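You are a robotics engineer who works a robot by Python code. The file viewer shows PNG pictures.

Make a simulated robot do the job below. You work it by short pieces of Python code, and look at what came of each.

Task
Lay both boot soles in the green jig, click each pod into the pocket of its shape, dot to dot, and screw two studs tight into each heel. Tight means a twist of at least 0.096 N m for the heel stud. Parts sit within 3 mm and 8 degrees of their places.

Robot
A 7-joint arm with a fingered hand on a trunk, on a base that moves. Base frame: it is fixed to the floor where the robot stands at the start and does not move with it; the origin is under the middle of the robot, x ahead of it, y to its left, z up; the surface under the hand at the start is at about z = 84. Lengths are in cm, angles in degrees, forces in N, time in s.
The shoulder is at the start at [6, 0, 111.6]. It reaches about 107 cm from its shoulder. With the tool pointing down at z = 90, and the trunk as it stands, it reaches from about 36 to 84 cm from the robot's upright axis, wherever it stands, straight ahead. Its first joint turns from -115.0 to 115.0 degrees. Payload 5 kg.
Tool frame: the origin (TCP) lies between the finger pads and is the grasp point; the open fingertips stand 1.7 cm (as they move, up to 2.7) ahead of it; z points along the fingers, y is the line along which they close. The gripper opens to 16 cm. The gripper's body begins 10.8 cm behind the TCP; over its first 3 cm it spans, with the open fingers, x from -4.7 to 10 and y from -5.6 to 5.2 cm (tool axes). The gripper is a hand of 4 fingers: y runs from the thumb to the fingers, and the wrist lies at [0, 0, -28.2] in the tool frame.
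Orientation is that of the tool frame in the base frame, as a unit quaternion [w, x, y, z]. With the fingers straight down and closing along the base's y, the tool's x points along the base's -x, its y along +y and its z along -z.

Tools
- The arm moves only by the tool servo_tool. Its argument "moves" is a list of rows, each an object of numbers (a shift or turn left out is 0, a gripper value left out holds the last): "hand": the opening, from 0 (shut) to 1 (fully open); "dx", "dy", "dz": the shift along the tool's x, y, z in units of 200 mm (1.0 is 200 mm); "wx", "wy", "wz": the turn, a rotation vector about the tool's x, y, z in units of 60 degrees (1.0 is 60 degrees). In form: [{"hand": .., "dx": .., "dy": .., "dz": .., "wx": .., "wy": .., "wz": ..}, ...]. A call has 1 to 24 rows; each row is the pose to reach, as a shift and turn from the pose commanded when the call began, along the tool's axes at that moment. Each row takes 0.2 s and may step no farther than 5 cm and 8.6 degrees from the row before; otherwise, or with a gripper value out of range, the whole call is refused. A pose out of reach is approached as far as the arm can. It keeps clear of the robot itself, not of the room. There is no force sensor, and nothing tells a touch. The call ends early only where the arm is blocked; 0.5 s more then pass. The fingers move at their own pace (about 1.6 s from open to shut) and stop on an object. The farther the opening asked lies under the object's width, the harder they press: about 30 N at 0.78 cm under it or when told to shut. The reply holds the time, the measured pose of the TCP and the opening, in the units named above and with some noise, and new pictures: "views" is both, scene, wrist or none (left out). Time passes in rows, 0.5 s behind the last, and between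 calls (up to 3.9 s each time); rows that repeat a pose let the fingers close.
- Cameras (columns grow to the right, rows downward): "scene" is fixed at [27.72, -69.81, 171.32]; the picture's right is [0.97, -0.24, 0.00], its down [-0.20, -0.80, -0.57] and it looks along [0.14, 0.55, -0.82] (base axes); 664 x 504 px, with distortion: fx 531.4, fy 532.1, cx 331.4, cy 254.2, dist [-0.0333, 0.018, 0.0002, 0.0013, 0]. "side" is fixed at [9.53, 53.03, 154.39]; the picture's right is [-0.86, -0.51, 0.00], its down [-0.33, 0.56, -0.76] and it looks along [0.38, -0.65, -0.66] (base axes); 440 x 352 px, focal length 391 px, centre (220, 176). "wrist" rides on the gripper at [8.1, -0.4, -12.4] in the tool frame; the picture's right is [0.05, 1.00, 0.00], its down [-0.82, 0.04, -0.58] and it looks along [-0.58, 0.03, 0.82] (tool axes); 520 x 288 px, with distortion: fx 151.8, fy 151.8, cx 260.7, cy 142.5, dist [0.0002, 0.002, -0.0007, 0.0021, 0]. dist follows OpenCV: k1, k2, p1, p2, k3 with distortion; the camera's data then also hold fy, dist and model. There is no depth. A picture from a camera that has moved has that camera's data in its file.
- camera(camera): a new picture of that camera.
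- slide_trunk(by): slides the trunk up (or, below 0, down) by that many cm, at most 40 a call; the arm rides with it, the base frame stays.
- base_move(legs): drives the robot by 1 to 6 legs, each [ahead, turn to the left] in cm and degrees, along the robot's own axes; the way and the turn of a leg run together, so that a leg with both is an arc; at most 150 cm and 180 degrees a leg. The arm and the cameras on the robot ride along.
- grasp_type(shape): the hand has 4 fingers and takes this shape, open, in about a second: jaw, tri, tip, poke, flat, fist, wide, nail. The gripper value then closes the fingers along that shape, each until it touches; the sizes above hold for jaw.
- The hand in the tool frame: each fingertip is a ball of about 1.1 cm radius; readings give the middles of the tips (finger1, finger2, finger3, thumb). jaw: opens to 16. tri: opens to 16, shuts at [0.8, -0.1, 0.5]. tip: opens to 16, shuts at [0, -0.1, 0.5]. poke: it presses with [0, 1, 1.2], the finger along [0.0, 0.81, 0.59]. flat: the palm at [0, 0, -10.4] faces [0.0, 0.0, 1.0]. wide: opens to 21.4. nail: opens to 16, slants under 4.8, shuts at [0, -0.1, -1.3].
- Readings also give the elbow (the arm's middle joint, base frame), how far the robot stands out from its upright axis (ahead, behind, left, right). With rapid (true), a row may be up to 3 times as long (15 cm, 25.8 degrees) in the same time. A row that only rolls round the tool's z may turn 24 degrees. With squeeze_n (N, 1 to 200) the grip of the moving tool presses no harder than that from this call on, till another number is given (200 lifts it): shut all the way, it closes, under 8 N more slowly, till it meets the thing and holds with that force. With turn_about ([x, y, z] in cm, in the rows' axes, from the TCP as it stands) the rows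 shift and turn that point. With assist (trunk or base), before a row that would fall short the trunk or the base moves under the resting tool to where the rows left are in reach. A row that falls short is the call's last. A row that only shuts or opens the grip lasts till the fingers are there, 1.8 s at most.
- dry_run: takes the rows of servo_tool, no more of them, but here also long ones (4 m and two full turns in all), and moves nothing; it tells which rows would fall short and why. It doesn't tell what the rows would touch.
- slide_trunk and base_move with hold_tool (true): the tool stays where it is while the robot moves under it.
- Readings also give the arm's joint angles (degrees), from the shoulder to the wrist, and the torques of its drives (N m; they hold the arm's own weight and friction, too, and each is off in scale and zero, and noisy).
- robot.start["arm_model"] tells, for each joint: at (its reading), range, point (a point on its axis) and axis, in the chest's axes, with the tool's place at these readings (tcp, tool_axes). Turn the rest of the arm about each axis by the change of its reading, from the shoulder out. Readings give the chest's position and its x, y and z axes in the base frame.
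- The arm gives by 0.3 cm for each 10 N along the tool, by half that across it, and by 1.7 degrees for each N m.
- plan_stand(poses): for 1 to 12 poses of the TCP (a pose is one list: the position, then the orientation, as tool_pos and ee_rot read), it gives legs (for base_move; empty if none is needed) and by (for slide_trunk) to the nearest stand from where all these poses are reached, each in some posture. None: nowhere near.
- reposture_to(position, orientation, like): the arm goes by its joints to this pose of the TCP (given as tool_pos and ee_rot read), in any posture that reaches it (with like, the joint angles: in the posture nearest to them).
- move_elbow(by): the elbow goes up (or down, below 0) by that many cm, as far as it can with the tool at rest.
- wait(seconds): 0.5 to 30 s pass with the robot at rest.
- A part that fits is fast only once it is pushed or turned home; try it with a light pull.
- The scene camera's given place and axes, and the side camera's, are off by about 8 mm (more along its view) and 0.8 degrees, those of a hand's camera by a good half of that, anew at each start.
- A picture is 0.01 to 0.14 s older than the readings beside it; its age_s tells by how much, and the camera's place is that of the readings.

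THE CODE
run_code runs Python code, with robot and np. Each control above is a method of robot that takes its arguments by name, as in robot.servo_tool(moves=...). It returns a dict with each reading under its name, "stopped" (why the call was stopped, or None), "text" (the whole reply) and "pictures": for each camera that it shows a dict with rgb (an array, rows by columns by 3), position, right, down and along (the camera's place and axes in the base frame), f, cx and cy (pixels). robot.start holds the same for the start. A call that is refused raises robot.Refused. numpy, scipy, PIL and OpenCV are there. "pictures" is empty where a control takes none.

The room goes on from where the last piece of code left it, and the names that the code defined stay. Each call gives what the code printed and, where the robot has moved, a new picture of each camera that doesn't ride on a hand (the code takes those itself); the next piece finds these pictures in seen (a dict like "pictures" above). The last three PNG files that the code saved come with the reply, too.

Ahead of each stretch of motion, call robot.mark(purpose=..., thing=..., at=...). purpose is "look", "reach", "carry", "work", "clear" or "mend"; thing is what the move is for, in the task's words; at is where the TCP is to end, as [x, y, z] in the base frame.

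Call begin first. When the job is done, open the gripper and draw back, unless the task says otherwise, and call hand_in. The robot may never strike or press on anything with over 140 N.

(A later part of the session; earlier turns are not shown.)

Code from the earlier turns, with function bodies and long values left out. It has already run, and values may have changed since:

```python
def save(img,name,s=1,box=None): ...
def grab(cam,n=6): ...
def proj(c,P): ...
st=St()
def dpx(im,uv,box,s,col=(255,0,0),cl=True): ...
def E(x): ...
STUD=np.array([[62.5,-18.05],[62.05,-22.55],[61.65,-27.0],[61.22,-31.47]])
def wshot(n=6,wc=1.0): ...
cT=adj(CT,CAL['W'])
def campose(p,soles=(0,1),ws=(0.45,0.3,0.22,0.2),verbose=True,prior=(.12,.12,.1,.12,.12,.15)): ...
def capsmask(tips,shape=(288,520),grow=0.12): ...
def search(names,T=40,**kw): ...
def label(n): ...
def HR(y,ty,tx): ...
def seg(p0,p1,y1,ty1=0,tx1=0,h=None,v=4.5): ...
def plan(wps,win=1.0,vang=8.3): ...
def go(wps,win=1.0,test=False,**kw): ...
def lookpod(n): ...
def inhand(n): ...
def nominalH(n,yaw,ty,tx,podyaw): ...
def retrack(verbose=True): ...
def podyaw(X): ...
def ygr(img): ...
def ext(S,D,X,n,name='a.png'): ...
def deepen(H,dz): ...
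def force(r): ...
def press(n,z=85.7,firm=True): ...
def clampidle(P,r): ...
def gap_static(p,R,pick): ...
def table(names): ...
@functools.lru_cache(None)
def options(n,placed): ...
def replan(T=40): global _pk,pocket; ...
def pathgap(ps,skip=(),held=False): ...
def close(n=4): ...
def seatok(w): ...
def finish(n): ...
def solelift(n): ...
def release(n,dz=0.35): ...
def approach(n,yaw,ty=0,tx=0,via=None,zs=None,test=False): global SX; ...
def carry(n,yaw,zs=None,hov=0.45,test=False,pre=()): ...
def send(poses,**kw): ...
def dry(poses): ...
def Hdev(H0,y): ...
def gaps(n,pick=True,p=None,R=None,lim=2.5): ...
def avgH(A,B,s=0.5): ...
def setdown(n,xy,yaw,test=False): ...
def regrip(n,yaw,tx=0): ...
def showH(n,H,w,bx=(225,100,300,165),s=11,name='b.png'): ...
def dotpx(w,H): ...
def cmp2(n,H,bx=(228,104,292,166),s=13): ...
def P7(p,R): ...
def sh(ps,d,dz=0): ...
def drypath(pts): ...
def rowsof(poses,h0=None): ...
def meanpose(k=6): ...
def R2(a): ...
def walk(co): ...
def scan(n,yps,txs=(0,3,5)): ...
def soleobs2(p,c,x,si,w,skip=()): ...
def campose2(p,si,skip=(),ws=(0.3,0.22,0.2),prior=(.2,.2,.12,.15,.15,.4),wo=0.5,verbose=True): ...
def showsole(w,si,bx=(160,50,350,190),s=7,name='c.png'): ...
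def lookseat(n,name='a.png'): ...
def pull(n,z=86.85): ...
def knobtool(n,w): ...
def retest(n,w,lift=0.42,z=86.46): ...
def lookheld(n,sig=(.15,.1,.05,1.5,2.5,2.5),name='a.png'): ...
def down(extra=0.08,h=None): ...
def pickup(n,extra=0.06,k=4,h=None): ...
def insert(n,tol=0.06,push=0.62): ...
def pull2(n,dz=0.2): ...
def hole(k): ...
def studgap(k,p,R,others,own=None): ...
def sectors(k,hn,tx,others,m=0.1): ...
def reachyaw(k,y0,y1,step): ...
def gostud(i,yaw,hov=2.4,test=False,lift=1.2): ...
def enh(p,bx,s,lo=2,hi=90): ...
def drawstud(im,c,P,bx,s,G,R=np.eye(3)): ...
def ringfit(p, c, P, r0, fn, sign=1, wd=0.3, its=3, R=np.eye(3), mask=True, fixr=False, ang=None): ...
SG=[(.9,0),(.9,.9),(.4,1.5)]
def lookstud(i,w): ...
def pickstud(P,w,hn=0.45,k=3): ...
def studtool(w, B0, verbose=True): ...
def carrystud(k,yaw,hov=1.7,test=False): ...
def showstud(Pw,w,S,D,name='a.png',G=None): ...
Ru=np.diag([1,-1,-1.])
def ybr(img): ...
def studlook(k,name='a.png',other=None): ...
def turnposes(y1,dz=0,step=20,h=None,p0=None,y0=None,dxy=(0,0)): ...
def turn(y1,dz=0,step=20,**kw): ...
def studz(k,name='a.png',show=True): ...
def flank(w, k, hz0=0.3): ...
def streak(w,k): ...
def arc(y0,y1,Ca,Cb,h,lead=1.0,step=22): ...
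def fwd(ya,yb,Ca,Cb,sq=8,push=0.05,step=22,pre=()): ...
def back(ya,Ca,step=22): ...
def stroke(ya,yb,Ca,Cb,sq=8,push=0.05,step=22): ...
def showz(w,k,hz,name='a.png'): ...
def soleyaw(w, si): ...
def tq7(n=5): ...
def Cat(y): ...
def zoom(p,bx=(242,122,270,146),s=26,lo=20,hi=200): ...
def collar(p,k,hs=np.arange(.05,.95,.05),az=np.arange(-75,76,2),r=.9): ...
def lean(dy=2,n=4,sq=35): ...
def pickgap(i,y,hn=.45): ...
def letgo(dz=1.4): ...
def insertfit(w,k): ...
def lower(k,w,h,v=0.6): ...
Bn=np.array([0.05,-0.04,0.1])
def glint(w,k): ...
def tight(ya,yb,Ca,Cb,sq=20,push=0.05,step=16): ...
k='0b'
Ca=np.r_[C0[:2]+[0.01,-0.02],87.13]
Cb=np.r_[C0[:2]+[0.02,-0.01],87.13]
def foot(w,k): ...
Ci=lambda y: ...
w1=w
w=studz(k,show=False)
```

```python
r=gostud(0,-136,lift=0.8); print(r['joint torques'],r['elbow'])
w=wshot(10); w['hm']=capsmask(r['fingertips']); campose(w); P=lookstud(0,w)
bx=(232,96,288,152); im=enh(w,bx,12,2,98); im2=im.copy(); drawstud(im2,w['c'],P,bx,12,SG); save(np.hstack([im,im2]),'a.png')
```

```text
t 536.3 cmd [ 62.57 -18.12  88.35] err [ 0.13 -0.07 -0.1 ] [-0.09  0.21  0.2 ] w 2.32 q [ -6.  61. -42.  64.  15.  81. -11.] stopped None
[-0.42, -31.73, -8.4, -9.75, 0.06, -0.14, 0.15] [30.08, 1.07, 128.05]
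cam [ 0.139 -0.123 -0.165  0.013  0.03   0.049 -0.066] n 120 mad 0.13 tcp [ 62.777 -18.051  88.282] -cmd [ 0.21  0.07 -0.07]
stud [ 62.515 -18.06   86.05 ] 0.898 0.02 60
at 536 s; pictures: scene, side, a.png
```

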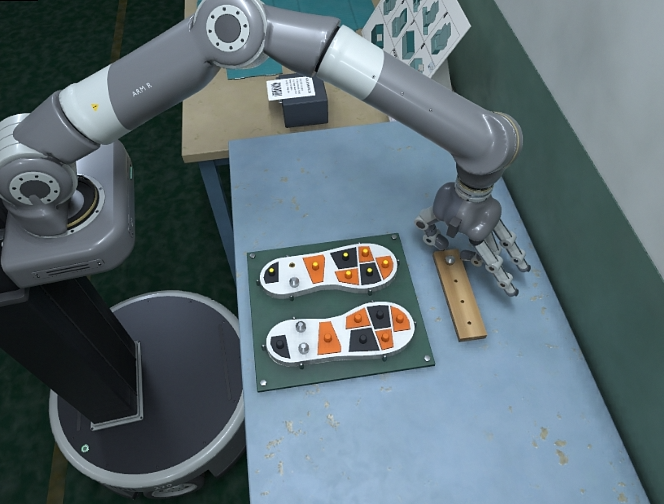

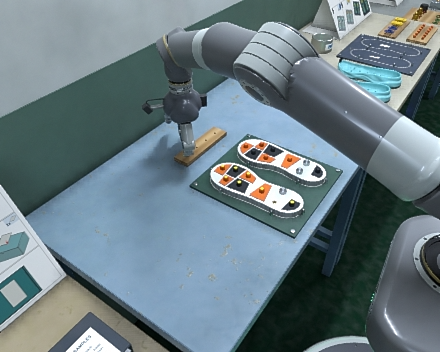

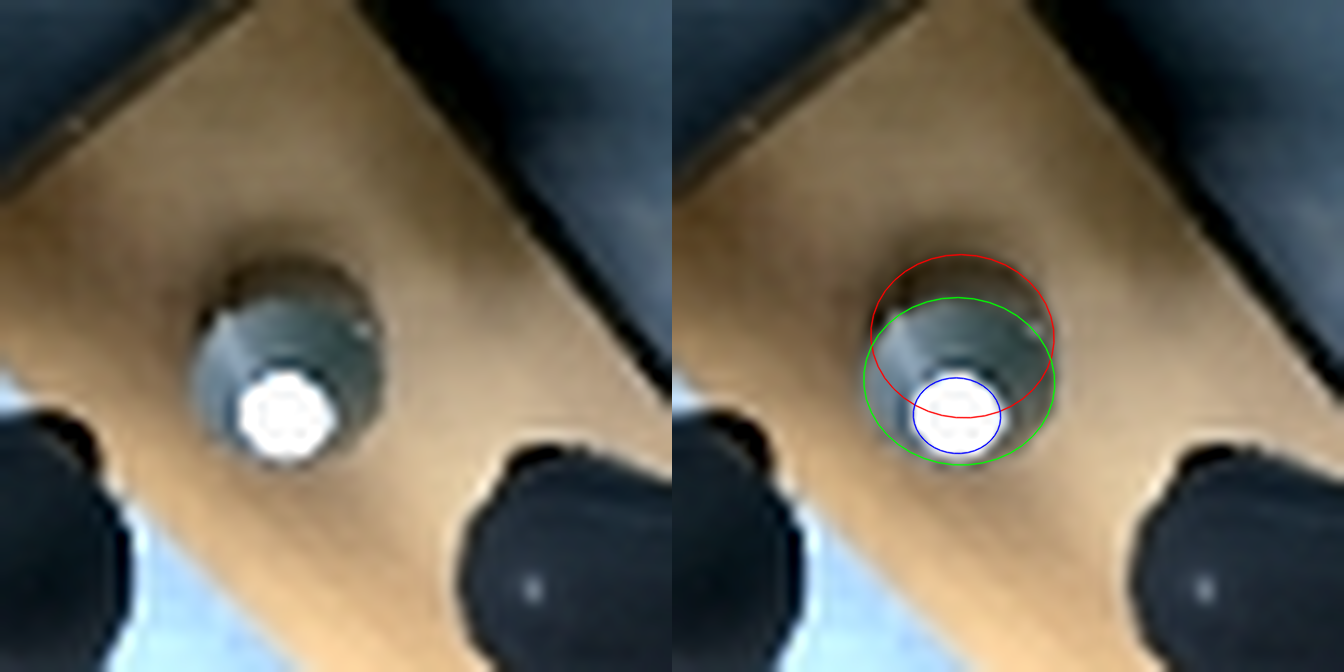

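```python
w=pickstud(P,w,hn=0.47)
B0=w['tR'].T@(P-w['tp']); print('B0',B0)
st.B=studtool(w,np.array([0.05,-0.15,B0[2]])); print(st.B); STUD[0]=[200,200]
bx=(236,112,276,152); im=enh(w,bx,16,2,98); im2=im.copy(); drawstud(im2,cT,st.B,bx,16,SG,Ru); save(np.hstack([im,im2]),'a.png')
SX,S,D=retrack(); k='0a'
for y in range(-210,-350,-10): print(y,{a:round(float(b),2) for a,b in studgap(k,hole(k)+[0,0,.72]-HR(y,0,0)@[0,-.1,.1],HR(y,0,0),['0b','1a','1b']).items()})
```

```text
dv [-0.171 -0.102 -2.562]
t 537.4 cmd [ 62.4  -18.22  85.79] err [ 0.15 -0.1   0.16] [-0.15  0.06  0.05] w 2.32 q [ -6.  62. -42.  65.  18.  79. -12.] stopped None
t 539.3 cmd [ 62.4  -18.22  85.79] err [ 0.15 -0.09  0.21] [-0.15  0.06  0.05] w 0.82 q [ -6.  62. -42.  65.  18.  79. -12.] stopped None
[[2.91, 10.56, -0.11], [-0.01, 1.39, -1.14], [-2.97, 10.66, -0.14], [0.04, -1.86, -1.37]] [0.19, -30.83, -8.28, -9.48, 0.02, -0.16, 0.11]
cam [ 0.137 -0.093 -0.074  0.015 -0.059  0.064 -0.082] n 92 mad 0.17 tcp [ 62.599 -18.147  85.969] -cmd [0.2  0.08 0.18]
B0 [ 0.    -0.121  0.819]
top [-0.015 -0.149 -0.681] 0.013
[-0.015 -0.149  0.819]
sole 0 [ 39.696 -14.86   -4.681] moved [ 0.01 -0.09  0.13] vs jig [-0.08 -0.08  0.2 ] n 400 0.14
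sole 1 [ 38.672 -28.594  -4.854] moved [ 0.   -0.    0.01] vs jig [ 0.15 -0.08 -0.07] n 399 0.15
-210 {'knobh': 1.59, 'studh': 0.36, 'knobi': 4.28, 'studi': 1.03, 'pin': -0.25, 'plate': 1.12, 'sole': -0.08}
-220 {'knobh': 1.14, 'studh': 0.86, 'knobi': 3.84, 'studi': 2.9, 'pin': 1.22, 'plate': 1.12, 'sole': 0.66}
-230 {'knobh': 0.69, 'studh': 1.22, 'knobi': 3.57, 'studi': 3.92, 'pin': 1.64, 'plate': 1.12, 'sole': 1.62}
-240 {'knobh': 0.33, 'studh': 1.6, 'knobi': 3.52, 'studi': 4.5, 'pin': 1.14, 'plate': 1.12, 'sole': 1.62}
-250 {'knobh': 0.14, 'studh': 1.93, 'knobi': 3.68, 'studi': 5.16, 'pin': 1.41, 'plate': 1.12, 'sole': 1.54}
-260 {'knobh': 0.13, 'studh': 2.22, 'knobi': 3.73, 'studi': 5.86, 'pin': 2.17, 'plate': 1.12, 'sole': 1.59}
-270 {'knobh': 0.28, 'studh': 2.5, 'knobi': 3.53, 'studi': 6.59, 'pin': 1.35, 'plate': 1.19, 'sole': 1.75}
-280 {'knobh': 0.21, 'studh': 2.39, 'knobi': 3.55, 'studi': 7.3, 'pin': 1.16, 'plate': 1.19, 'sole': 2.01}
-290 {'knobh': 0.15, 'studh': 2.09, 'knobi': 3.78, 'studi': 8.0, 'pin': 1.72, 'plate': 1.12, 'sole': 2.42}
-300 {'knobh': 0.17, 'studh': 1.79, 'knobi': 4.2, 'studi': 8.65, 'pin': 2.69, 'plate': 1.41, 'sole': 2.91}
-310 {'knobh': 0.35, 'studh': 1.46, 'knobi': 4.75, 'studi': 9.0, 'pin': 3.82, 'plate': 1.3, 'sole': 3.39}
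-320 {'knobh': 0.74, 'studh': 1.08, 'knobi': 5.4, 'studi': 9.0, 'pin': 5.02, 'plate': 1.13, 'sole': 3.95}
-330 {'knobh': 1.28, 'studh': 0.66, 'knobi': 6.11, 'studi': 9.0, 'pin': 5.38, 'plate': 1.15, 'sole': 4.46}
-340 {'knobh': 1.85, 'studh': 0.13, 'knobi': 6.83, 'studi': 9.0, 'pin': 5.36, 'plate': 1.7, 'sole': 4.98}
at 539 s; pictures: scene, side, a.png
```

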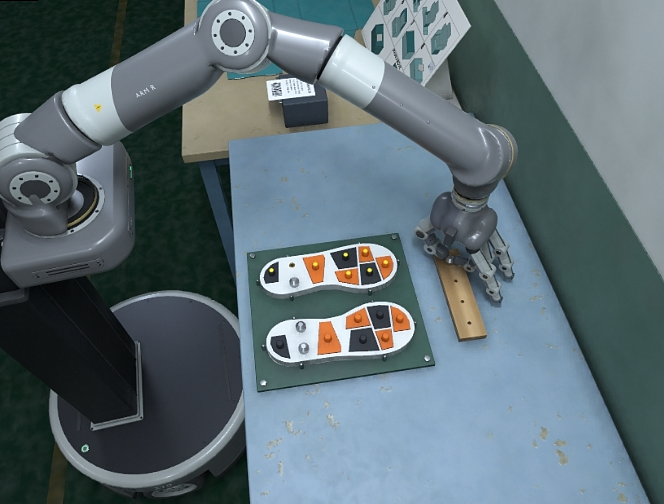

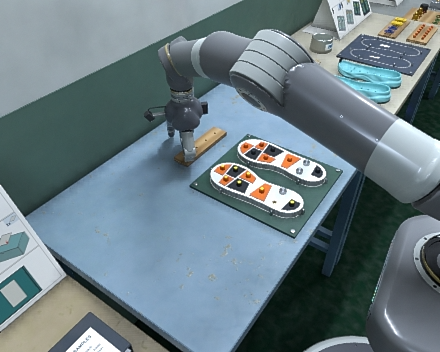

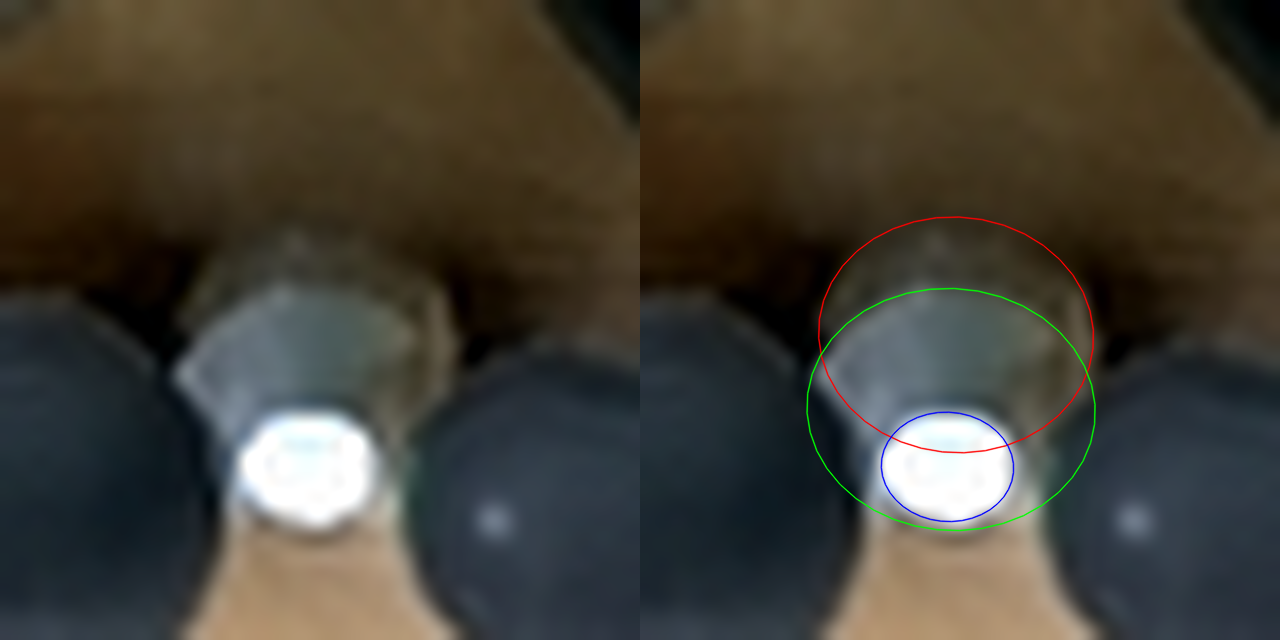

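```python
st.HO=np.zeros(3); st.B=np.array([-0.01,-0.145,0.81])
ps=carrystud(k,-218,test=True)
r=carrystud(k,-218); print(r['elbow'])
w=wshot(10); w['hm']=capsmask(r['fingertips']); campose2(w,0); st.w=w
Pc=insertfit(w,k)
bx=(240,118,272,150); im=enh(w,bx,21,2,95); im2=im.copy(); drawstud(im2,cT,st.B,bx,21,SG,Ru); t=np.linspace(0,2*np.pi,40); dpx(im2,proj(w['c'],Pc+.575*np.c_[np.cos(t),np.sin(t),0*t]),bx,21,(255,255,0)); save(np.hstack([im,im2]),'a.png')
print('stud from hole',(w['tp']+w['tR']@st.B-Pc).round(3))
```

```text
16 {} every row is in reach
t 543.0 cmd [ 32.48 -12.36  88.87] err [ 0.08 -0.11 -0.15] [0.18 0.18 0.08] w 0.8 q [-44.  43. -74. 130.  39.  61.  44.] stopped None
[[2.99, 10.01, 0.18], [-0.01, 1.39, -1.14], [-3.06, 10.13, 0.18], [0.04, -1.86, -1.37]] [0.43, -14.24, -8.79, -6.93, 0.02, -0.16, 0.07]
[17.11, 16.09, 139.15]
cam2 [ 0.041 -0.079 -0.013  0.046 -0.045  0.112 -0.031 -0.108] n 110 97 mad 0.07 0.3 tcp [ 32.545 -12.411  88.734] -cmd [ 0.07 -0.05 -0.14]
insert [ 0.016 -0.047  0.   ] 0.57 0.003 29
stud from hole [ 0.051 -0.001  1.56 ]
at 543 s; pictures: scene, side, a.png
```

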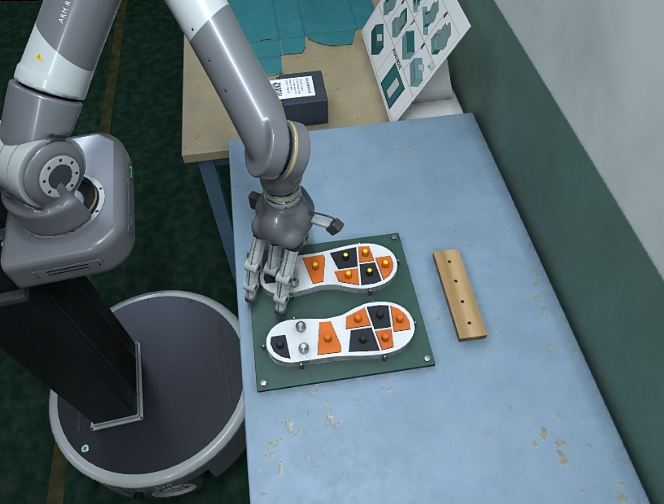

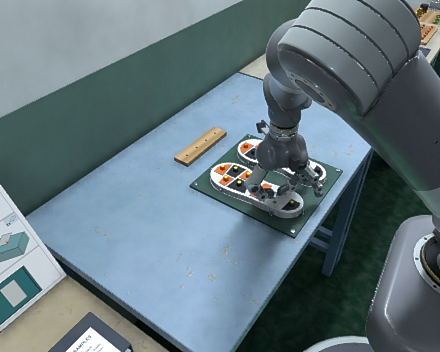

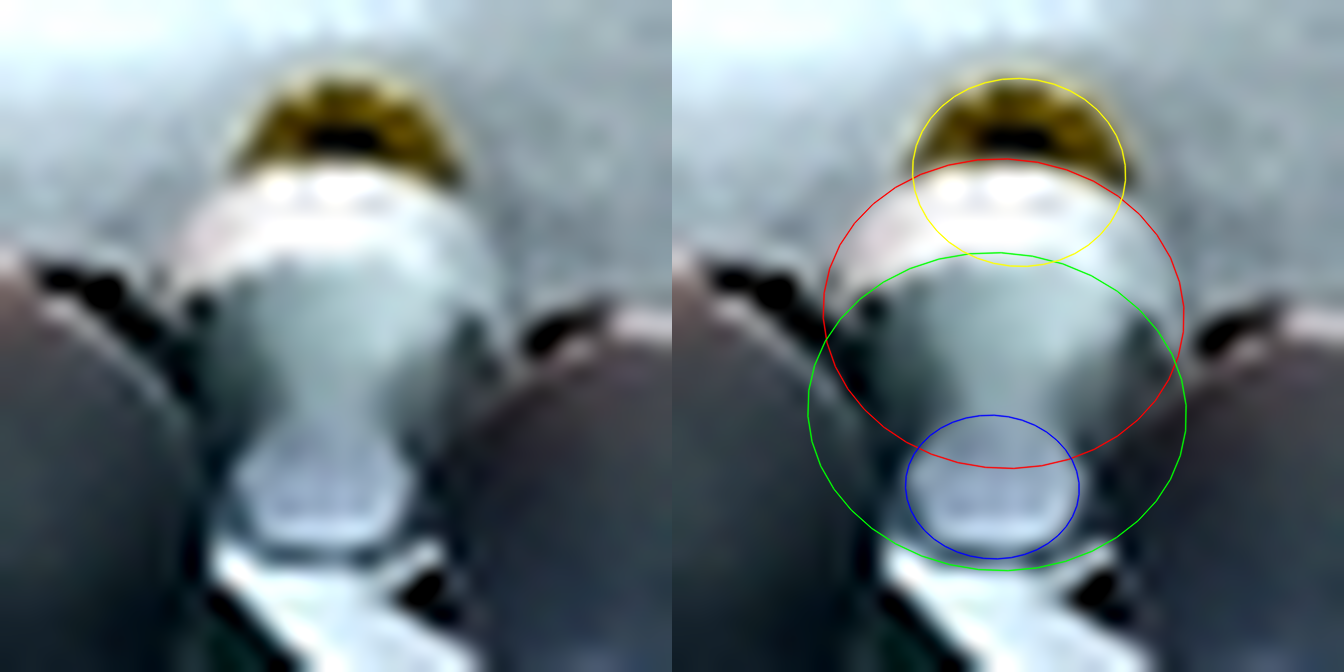

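```python
st.B=np.array([0.0,-0.135,0.81]); st.HO=Pc-hole(k)
r=lower(k,w,0.17,v=0.45); w=studlook(k)
C0=st.p+st.R@Bn; ps=arc(-218,-337,C0,C0-[0,0,.02],0.0,1.0,15); print(dry(ps))
```

```text
dv [-0.053  0.015 -1.39 ]
t 544.0 cmd [ 32.42 -12.35  87.48] err [ 0.31 -0.09  0.18] [ 0.1  -0.4  -0.07] w 0.89 q [-43.  44. -73. 131.  42.  60.  43.] stopped None
F 4.4 [-0.42, -14.32, -7.94, -5.04, -0.07, -0.18, 0.14]
cam2 [ 0.082 -0.069  0.055  0.069 -0.092  0.044 -0.004 -0.14 ] n 117 97 mad 0.09 0.29 tcp [ 32.589 -12.342  87.595] -cmd [0.17 0.01 0.11]
stud (as gripped) from hole [0.105 0.053 0.422]
every row is in reach
at 544 s; pictures: scene, side, a.png
```

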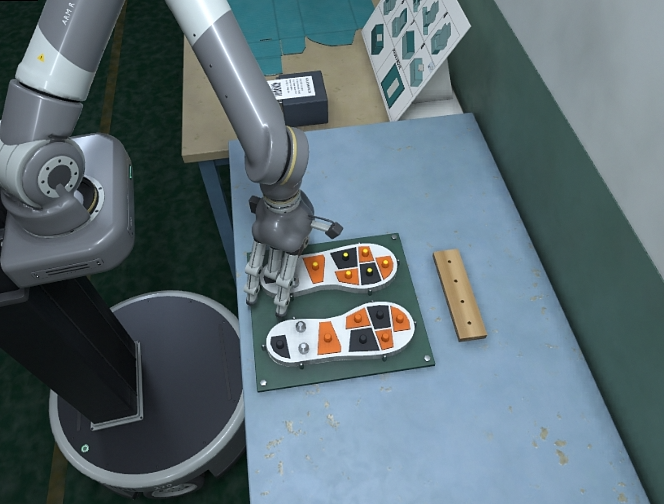

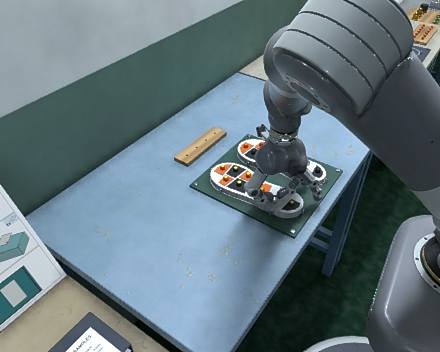

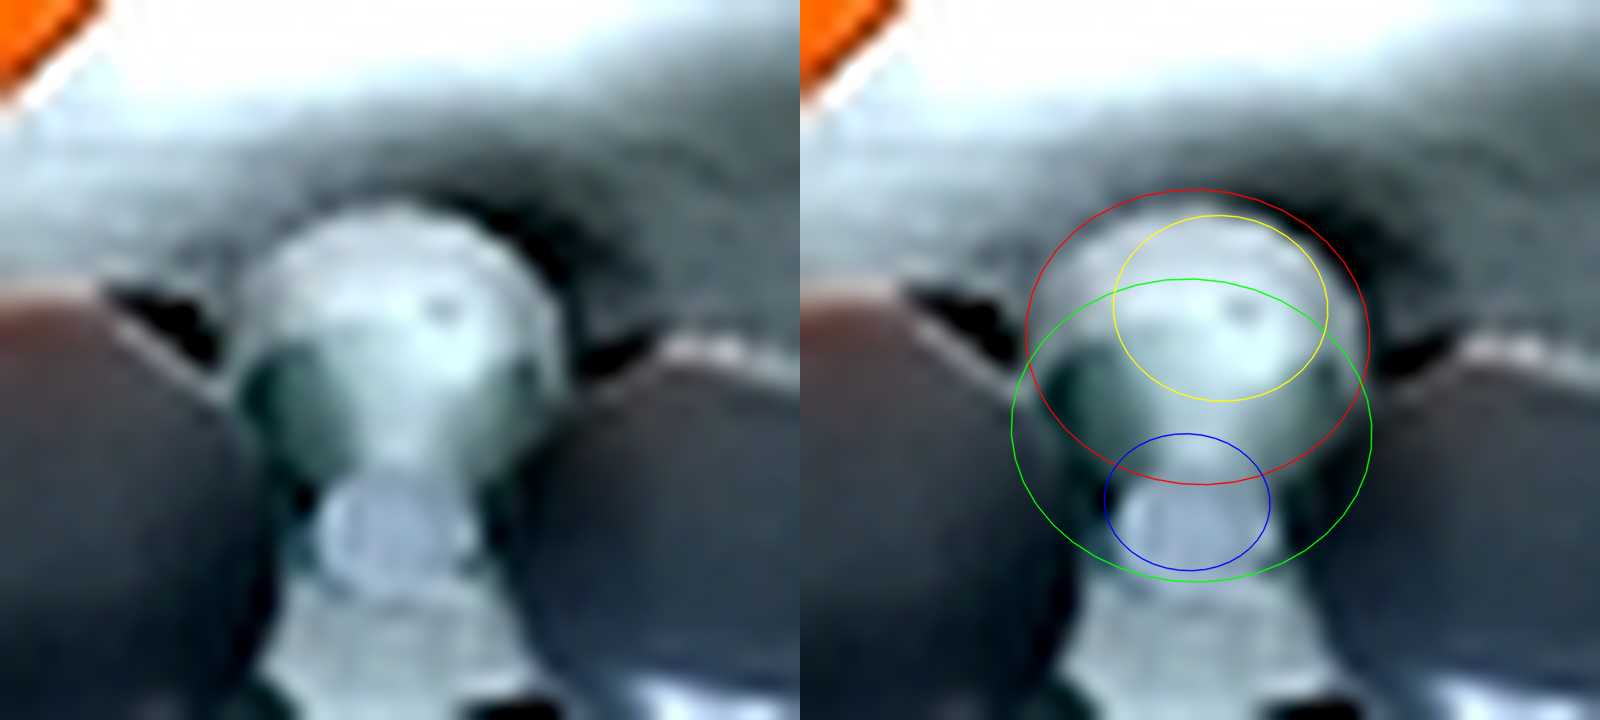

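```python
st.turned=0; robot.mark(purpose='work',thing='heel stud',at=[float(a) for a in st.p])
C1=C0+[-0.09,-0.06,-0.03]; R0=st.R
ps=[((C0+C1)/2-R0@Bn,R0,0.0),(C1-R0@Bn,R0,0.0)]+arc(-218,-337,C1,C1-[0,0,.06],0.0,2.0,15); print(dry(ps))
r=send(ps,rapid=True); st.yaw=-337; st.turned+=119; print('F',round(force(r),1),r['joint torques'],r['fingertips'],r['elbow']); w=studlook(k); print('hole in tool',(w['tR'].T@(hole(k)+st.HO-w['tp'])).round(3)); print(glint(w,k),foot(w,k))
```

```text
every row is in reach
t 546.5 cmd [ 32.43 -12.35  87.39] err [0.23 0.1  0.02] [ 0.25 -0.07 -0.4 ] w 0.77 q [-48.  72. -88. 131.  50.  92. 139.] stopped None
F -9.6 [1.0, -16.83, -13.27, -3.86, 0.19, -0.66, 0.12] [[2.99, 10.01, 0.18], [0.02, 1.49, -1.11], [-3.02, 9.87, 0.25], [-0.08, -1.75, -1.39]] [22.05, 24.97, 123.1]
cam2 [ 0.014  0.099 -0.001  0.229  0.247 -0.684  0.002 -0.088] n 129 108 mad 0.11 0.29 tcp [ 32.489 -12.281  87.32 ] -cmd [ 0.06  0.07 -0.07]
stud (as gripped) from hole [-0.031 -0.118  0.146]
hole in tool [-0.075 -0.039  0.956]
(array([0.358, 0.351]), 0.354) 0.482
at 546 s; pictures: scene, side, a.png
```

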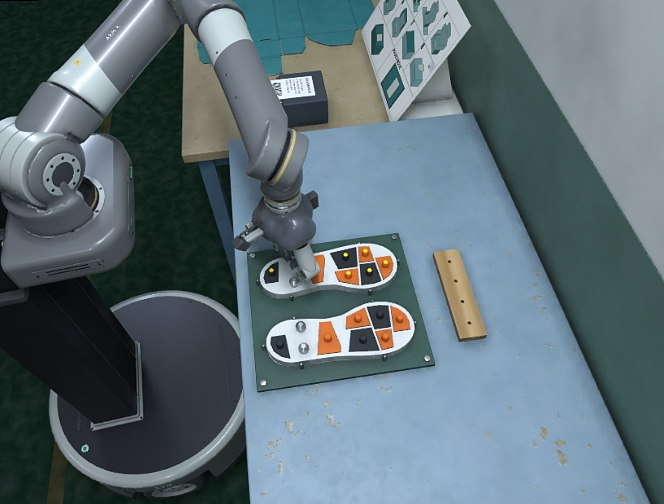

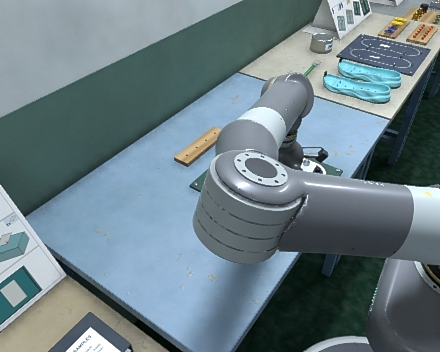

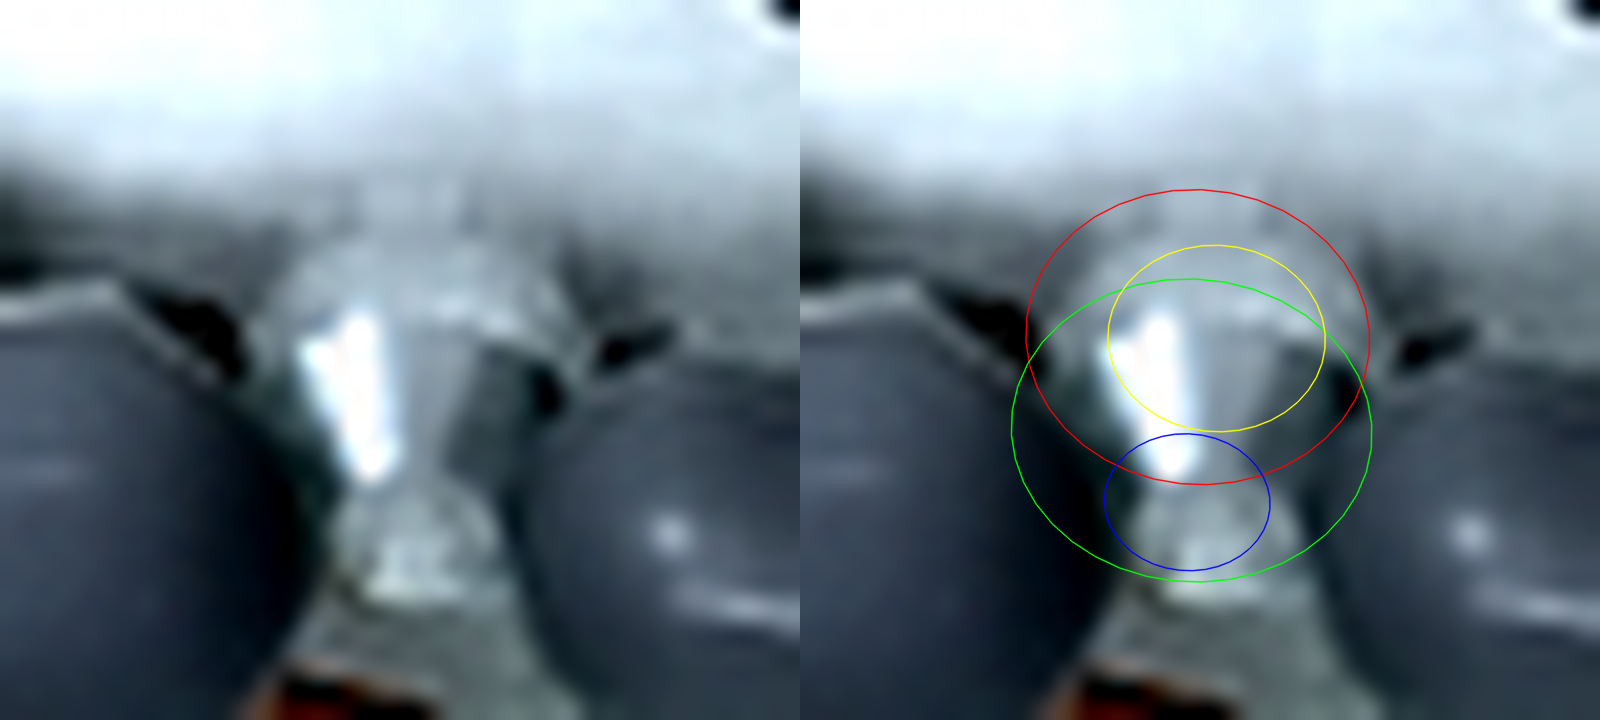

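```python
bx=(236,116,276,152); im=enh(w,bx,20,2,95); im2=im.copy(); drawstud(im2,w['c'],hole(k)+st.HO+[0,0,.36],bx,20,SG); save(np.hstack([im,im2]),'a.png')
sc=grab('scene',8); save(enh(sc,(255,235,335,305),10,1,99.5),'b.png')
```

```text
at 546 s; pictures: a.png, b.png
```

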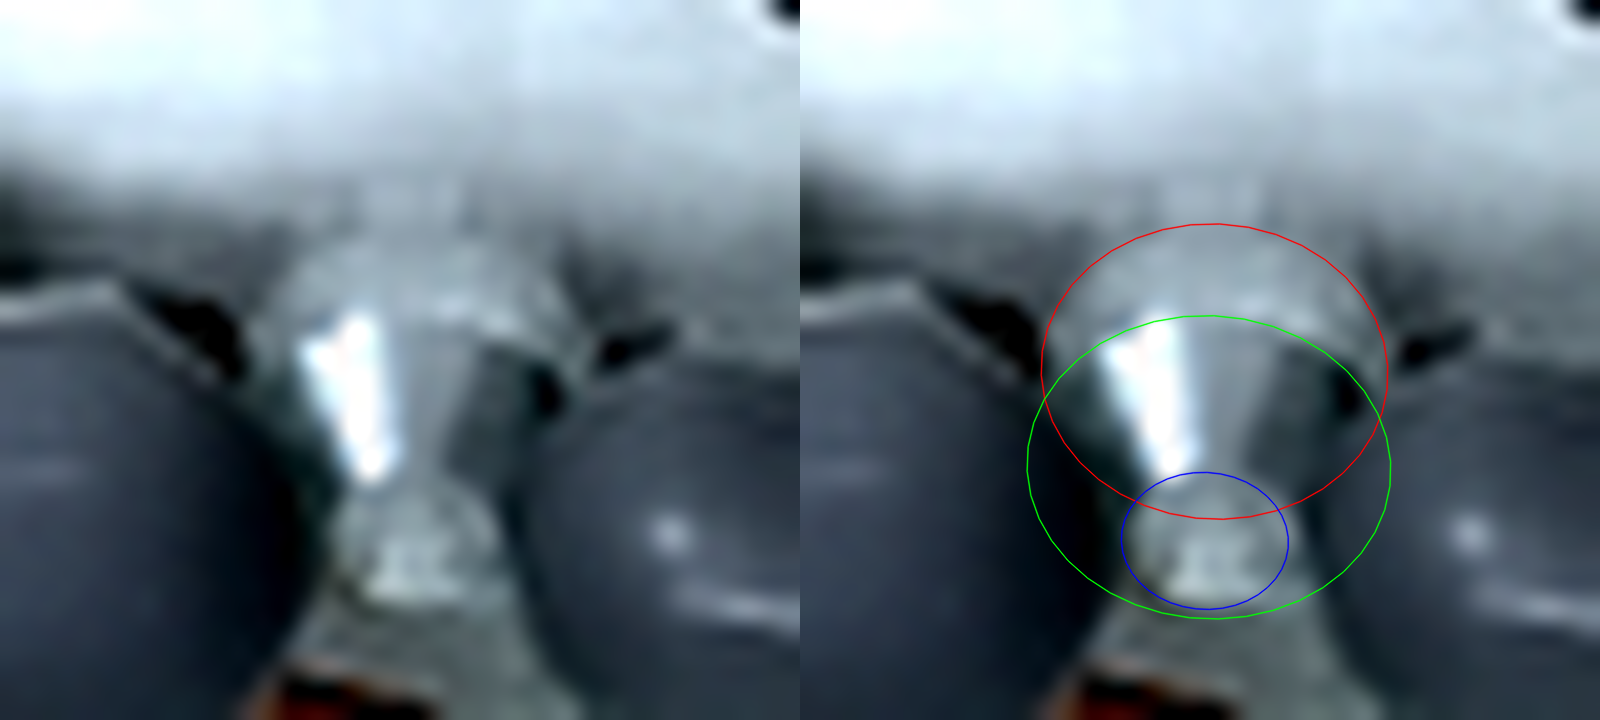

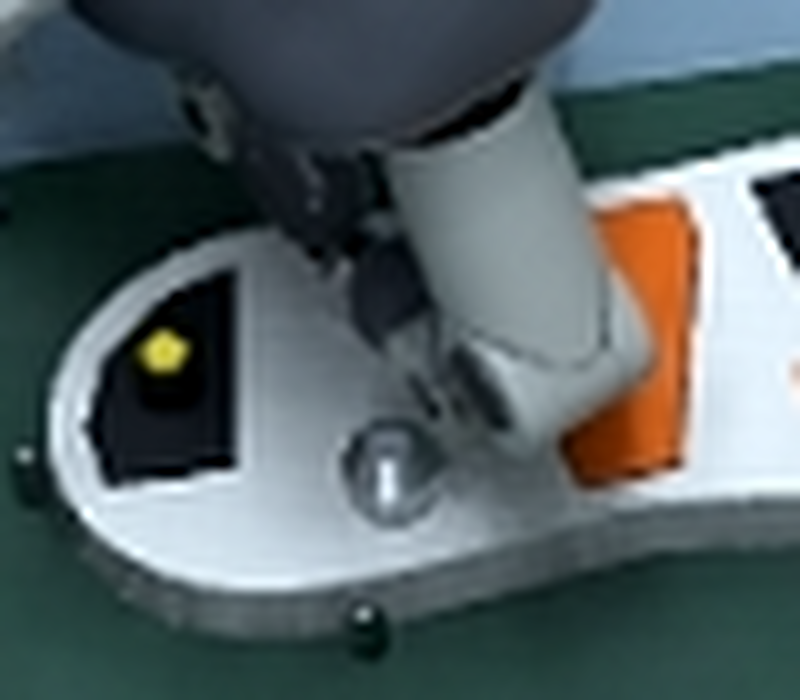

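```python
Ca=np.r_[C1[:2],87.32]; Cb=np.r_[C1[:2]+[0.03,0.08],87.32]
ps=back(-218,Ca); print(dry(ps)); r=send(ps,rapid=True); st.yaw=-218; print(r['elbow'],r['joint angles'])
w=studz(k,show=False); bx=(236,116,276,152); im=enh(w,bx,20,2,95); im2=im.copy(); drawstud(im2,w['c'],hole(k)+st.HO+[0,0,.36],bx,20,SG); save(np.hstack([im,im2]),'a.png')
```

```text
every row is in reach
t 549.1 cmd [ 32.33 -12.41  87.42] err [ 0.22 -0.16 -0.08] [ 0.07 -0.15  0.08] w 1.82 q [-43.  44. -73. 131.  43.  60.  42.] stopped None
[17.97, 16.11, 138.81] [-42.8, 44.5, -72.6, 130.8, 43.1, 60.0, 42.0]
cam2 [-0.067 -0.169 -0.034  0.077 -0.066  0.067 -0.036 -0.117] n 119 96 mad 0.06 0.32 tcp [ 32.498 -12.468  87.302] -cmd [ 0.17 -0.06 -0.12]
hole in tool [-0.054 -0.186  0.939]
at 549 s; pictures: scene, side, a.png
```

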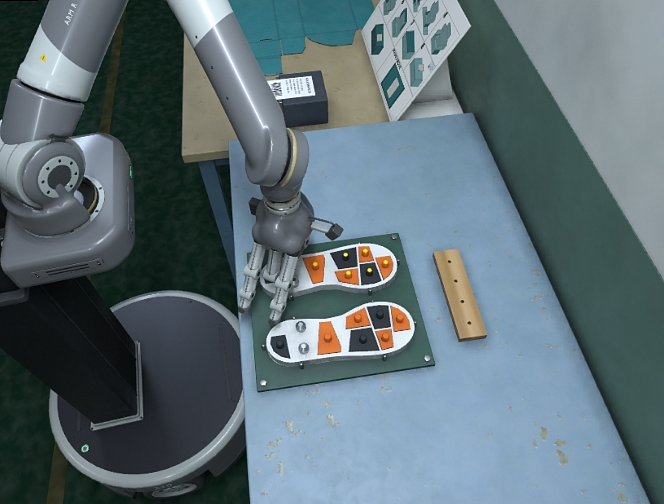

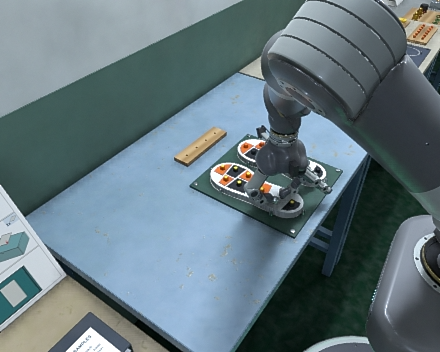

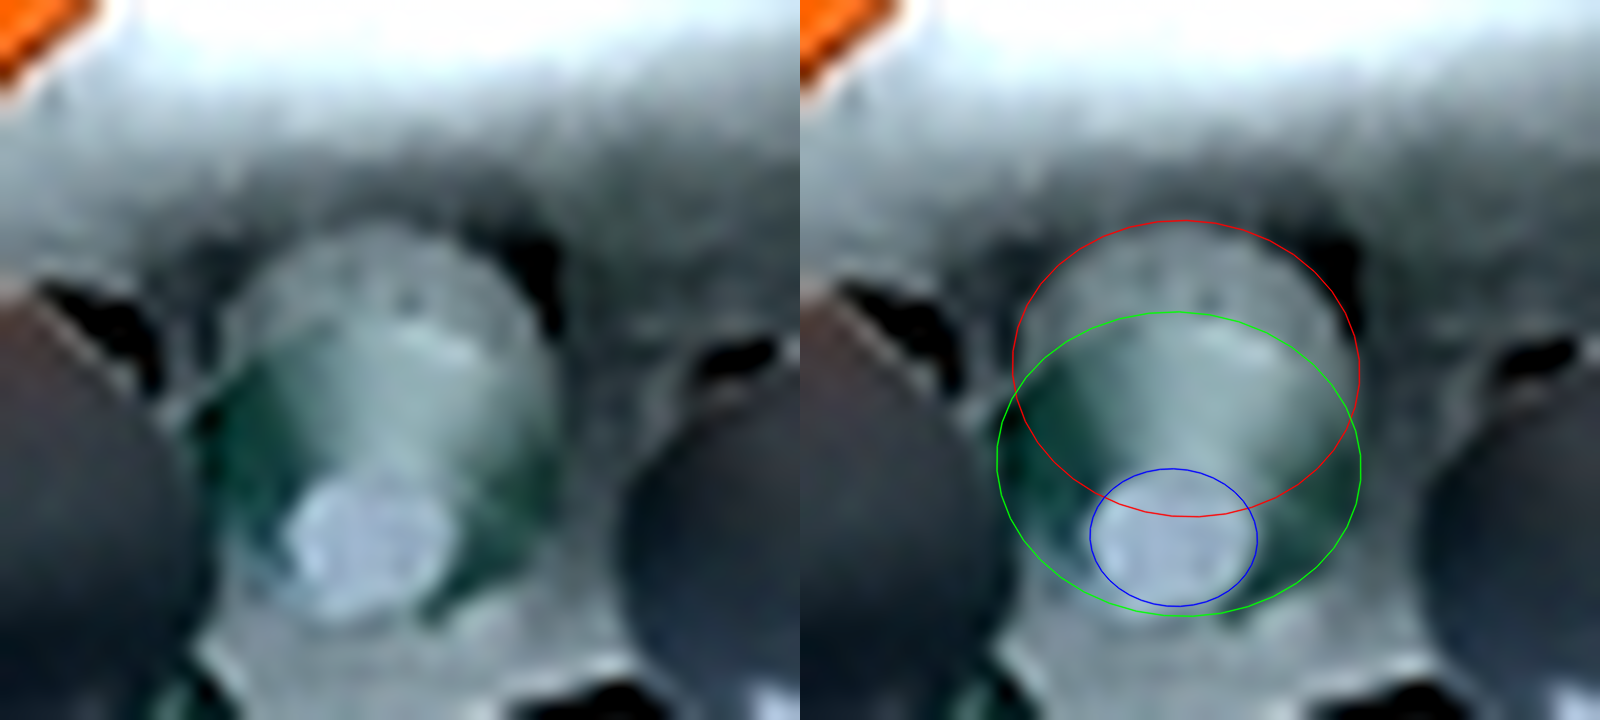

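```python
Ca[:2]+=[-0.01,0.05]
r=fwd(-218,-337,Ca,Cb,sq=8,push=0.05)
for i in range(3):
    dz=np.array([0,0,-0.02*(i+1)]); r=stroke(-218,-337,Ca+dz,Cb+dz,sq=8,push=0.05)
w=studz(k,show=False); print(glint(w,k)); save(zoom(w,hi=200),'a.png')
```

```text
t 551.7 cmd [ 32.46 -12.27  87.37] err [0.1  0.   0.05] [-0.29 -0.29 -0.4 ] w 0.75 q [-49.  73. -89. 131.  50.  93. 139.] stopped None
turned 238 F -13.0 [[2.99, 9.5, 0.42], [0.0, 1.51, -1.12], [-2.97, 10.33, 0.19], [0.07, -1.81, -1.3]] [0.88, -17.81, -13.77, -4.64, 0.75, -0.26, 0.15]
t 556.6 cmd [ 32.46 -12.27  87.35] err [0.22 0.15 0.06] [-0.16 -0.38 -0.4 ] w 0.87 q [-49.  73. -89. 131.  50.  93. 139.] stopped None
turned 357 F -7.3 [[2.99, 9.5, 0.42], [0.0, 1.51, -1.12], [-3.03, 9.49, 0.42], [0.05, -1.9, -1.37]] [1.74, -16.21, -13.4, -2.24, -0.46, -0.92, 0.07]
t 561.4 cmd [ 32.46 -12.27  87.33] err [0.18 0.12 0.1 ] [-0.2  -0.16 -0.4 ] w 0.87 q [-49.  73. -89. 131.  50.  93. 139.] stopped None
turned 476 F -7.8 [[2.99, 9.83, 0.35], [0.0, 1.51, -1.12], [-2.97, 9.76, 0.41], [0.03, -1.82, -1.41]] [2.16, -16.22, -13.12, -3.27, 0.06, -1.07, 0.14]
t 566.2 cmd [ 32.46 -12.27  87.31] err [ 0.12 -0.01  0.04] [ 0.18 -0.31 -0.51] w 0.79 q [-49.  73. -88. 131.  50.  93. 139.] stopped None
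turned 595 F -9.1 [[2.98, 9.47, 0.36], [0.0, 1.51, -1.12], [-3.02, 9.95, 0.29], [0.03, -1.82, -1.41]] [1.87, -16.05, -14.26, -2.73, -0.43, -1.02, 0.1]
cam2 [ 0.035  0.033 -0.015  0.176  0.212 -0.426  0.003 -0.119] n 130 108 mad 0.11 0.28 tcp [ 32.47  -12.174  87.304] -cmd [ 0.01  0.1  -0.01]
hole in tool [-0.048 -0.143  0.94 ]
(array([0.216, 0.263]), 0.24)
at 566 s; pictures: scene, side, a.png
```

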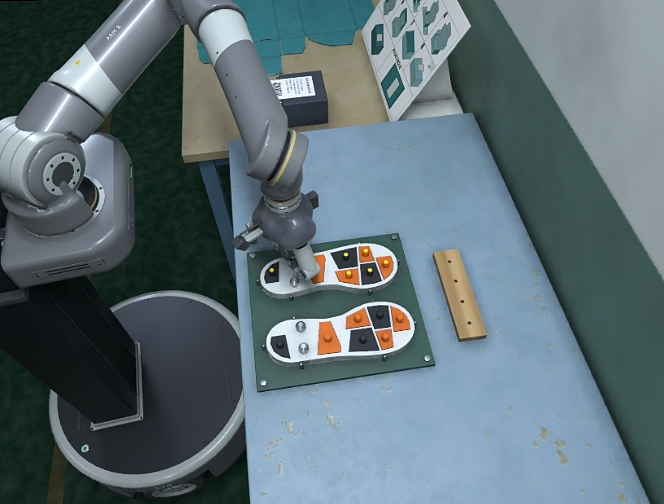

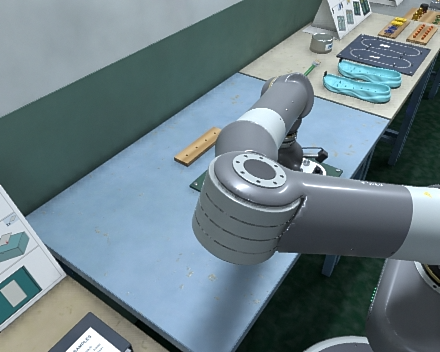

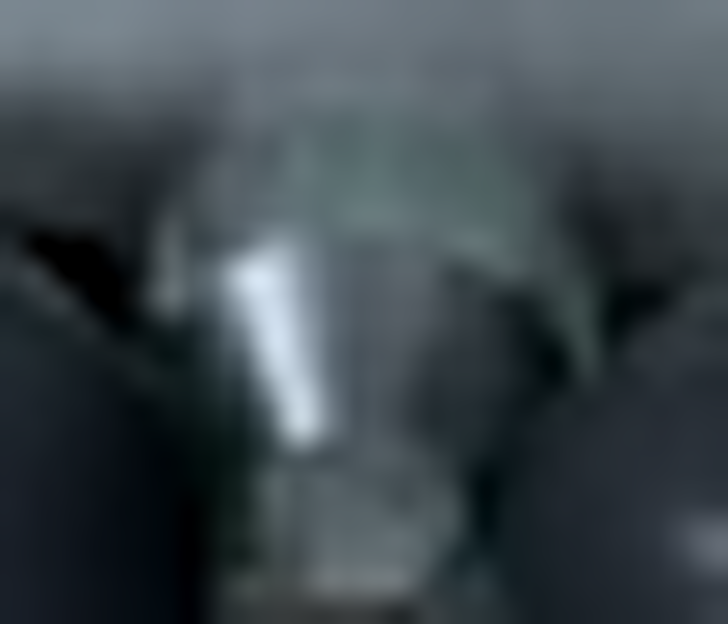

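```python
Cb[:2]+=[-0.01,-0.03]
for i in range(6):
    r=stroke(-218,-337,Ca+[0,0,-min(.08+.01*i,.10)],Cb+[0,0,-min(.08+.02*i,.14)],sq=8,push=0.05)
w1=w; w=studz(k,show=False); print(glint(w,k)); save(np.hstack([zoom(w1,hi=200),zoom(w,hi=200)]),'a.png')
```

```text
t 571.1 cmd [ 32.45 -12.3   87.29] err [0.16 0.   0.05] [-0.02  0.11 -0.51] w 0.9 q [-49.  73. -89. 130.  50.  93. 139.] stopped None
turned 714 F -5.7 [[2.96, 9.76, 0.35], [0.03, 1.43, -1.3], [-3.02, 9.95, 0.29], [0.03, -1.82, -1.41]] [2.26, -15.5, -12.92, -2.68, -0.23, -1.05, 0.11]
t 576.0 cmd [ 32.45 -12.3   87.27] err [0.13 0.03 0.05] [ 0.07 -0.34 -0.51] w 0.81 q [-49.  73. -89. 131.  50.  93. 139.] stopped None
turned 833 F -9.4 [[2.9, 10.46, 0.02], [0.05, 1.51, -1.11], [-2.99, 9.36, 0.46], [0.03, -1.82, -1.41]] [1.31, -16.81, -13.61, -2.87, -0.07, -0.52, 0.08]
t 580.9 cmd [ 32.45 -12.3   87.25] err [0.18 0.03 0.06] [-0.14  0.09 -0.63] w 0.89 q [-49.  74. -89. 130.  50.  94. 139.] stopped None
turned 952 F -6.6 [[3.0, 10.05, 0.22], [0.04, 1.53, -1.27], [-3.04, 9.71, 0.41], [0.03, -1.82, -1.41]] [2.05, -16.35, -12.72, -2.37, -0.38, -1.05, 0.17]
t 585.7 cmd [ 32.45 -12.3   87.23] err [0.21 0.02 0.03] [-0.16 -0.38 -0.27] w 0.81 q [-49.  73. -89. 131.  50.  93. 139.] stopped None
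turned 1071 F -7.9 [[3.0, 9.5, 0.4], [0.06, 1.52, -1.12], [-3.01, 9.58, 0.4], [0.03, -1.82, -1.41]] [2.68, -16.09, -13.65, -2.33, -0.55, -1.17, 0.12]
t 590.6 cmd [ 32.45 -12.3   87.23] err [0.22 0.1  0.14] [-0.2  -0.16 -0.16] w 0.84 q [-49.  74. -89. 131.  50.  94. 138.] stopped None
turned 1190 F -3.4 [[3.0, 10.56, 0.0], [0.06, 1.52, -1.12], [-2.99, 9.52, 0.39], [0.03, -1.82, -1.41]] [1.63, -16.25, -11.12, -2.26, -0.33, -0.72, 0.1]
t 595.4 cmd [ 32.45 -12.3   87.23] err [0.39 0.05 0.04] [ 0.09  0.14 -0.51] w 0.87 q [-49.  73. -89. 131.  50.  94. 139.] stopped None
turned 1309 F -9.1 [[2.95, 9.78, 0.31], [0.06, 1.52, -1.12], [-2.95, 10.78, -0.19], [-0.09, -1.96, -1.42]] [1.22, -17.5, -12.73, -2.93, -0.27, -0.31, 0.11]
cam2 [ 0.073  0.085 -0.082  0.105  0.137 -0.273 -0.003 -0.098] n 130 107 mad 0.11 0.31 tcp [ 32.484 -12.16   87.262] -cmd [0.04 0.14 0.03]
hole in tool [-0.034 -0.154  0.897]
(array([0.034, 0.067]), 0.05)
at 595 s; pictures: scene, side, a.png
```

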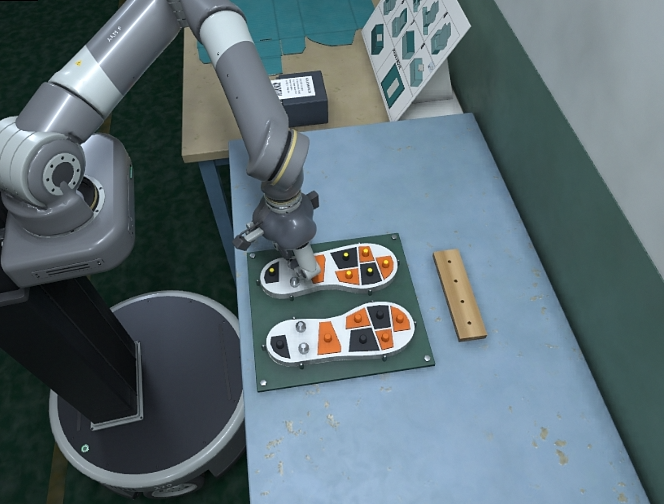

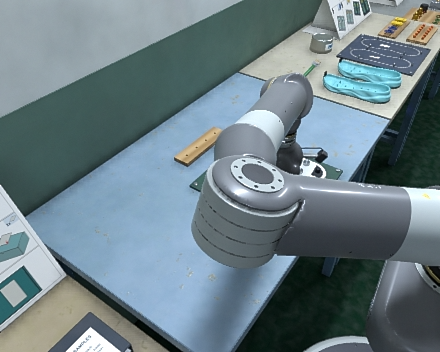

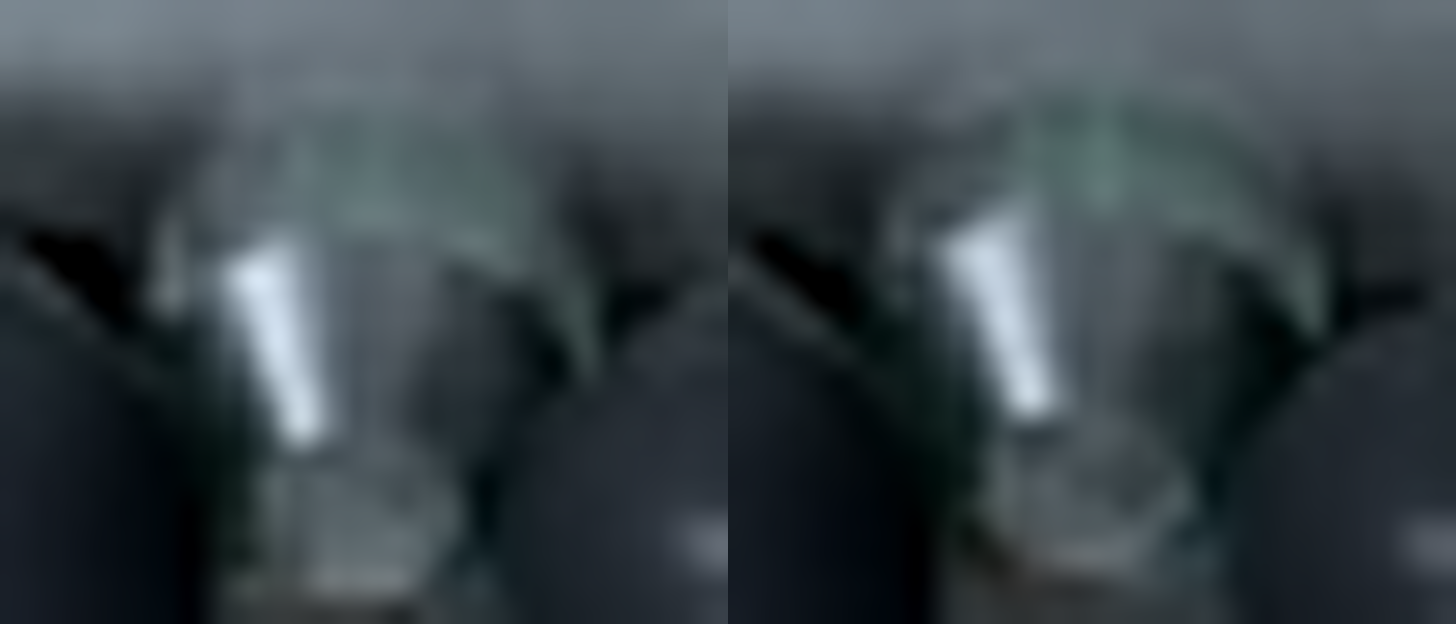

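```python
r=tight(-218,-331,Ca+[0,0,-.10],Cb+[0,0,-.16],sq=25); tq7(2)
w1=w; w=studz(k,show=False); print(glint(w,k))
```

```text
t 601.0 cmd [ 32.44 -12.3   87.21] err [0.16 0.15 0.04] [ 0.06 -0.22 -0.15] w 0.72 q [-48.  72. -88. 131.  50.  92. 133.] stopped None
turned 1422 F -5.8 [[3.09, 9.81, 0.42], [0.06, 1.52, -1.12], [-3.05, 9.43, 0.34], [0.0, -1.74, -1.4]] [1.2, -16.13, -12.48, -2.65, -0.09, -0.78, 0.08]
q7 torque [0.08, 0.1, 0.14] mean 0.107
cam2 [ 0.037  0.035 -0.016  0.149  0.087  0.111 -0.027 -0.055] n 104 107 mad 0.11 0.32 tcp [ 32.489 -12.235  87.295] -cmd [0.05 0.06 0.08]
hole in tool [-0.047 -0.089  0.931]
(array([0.022, 0.086]), 0.054)
at 602 s; pictures: scene, side
```

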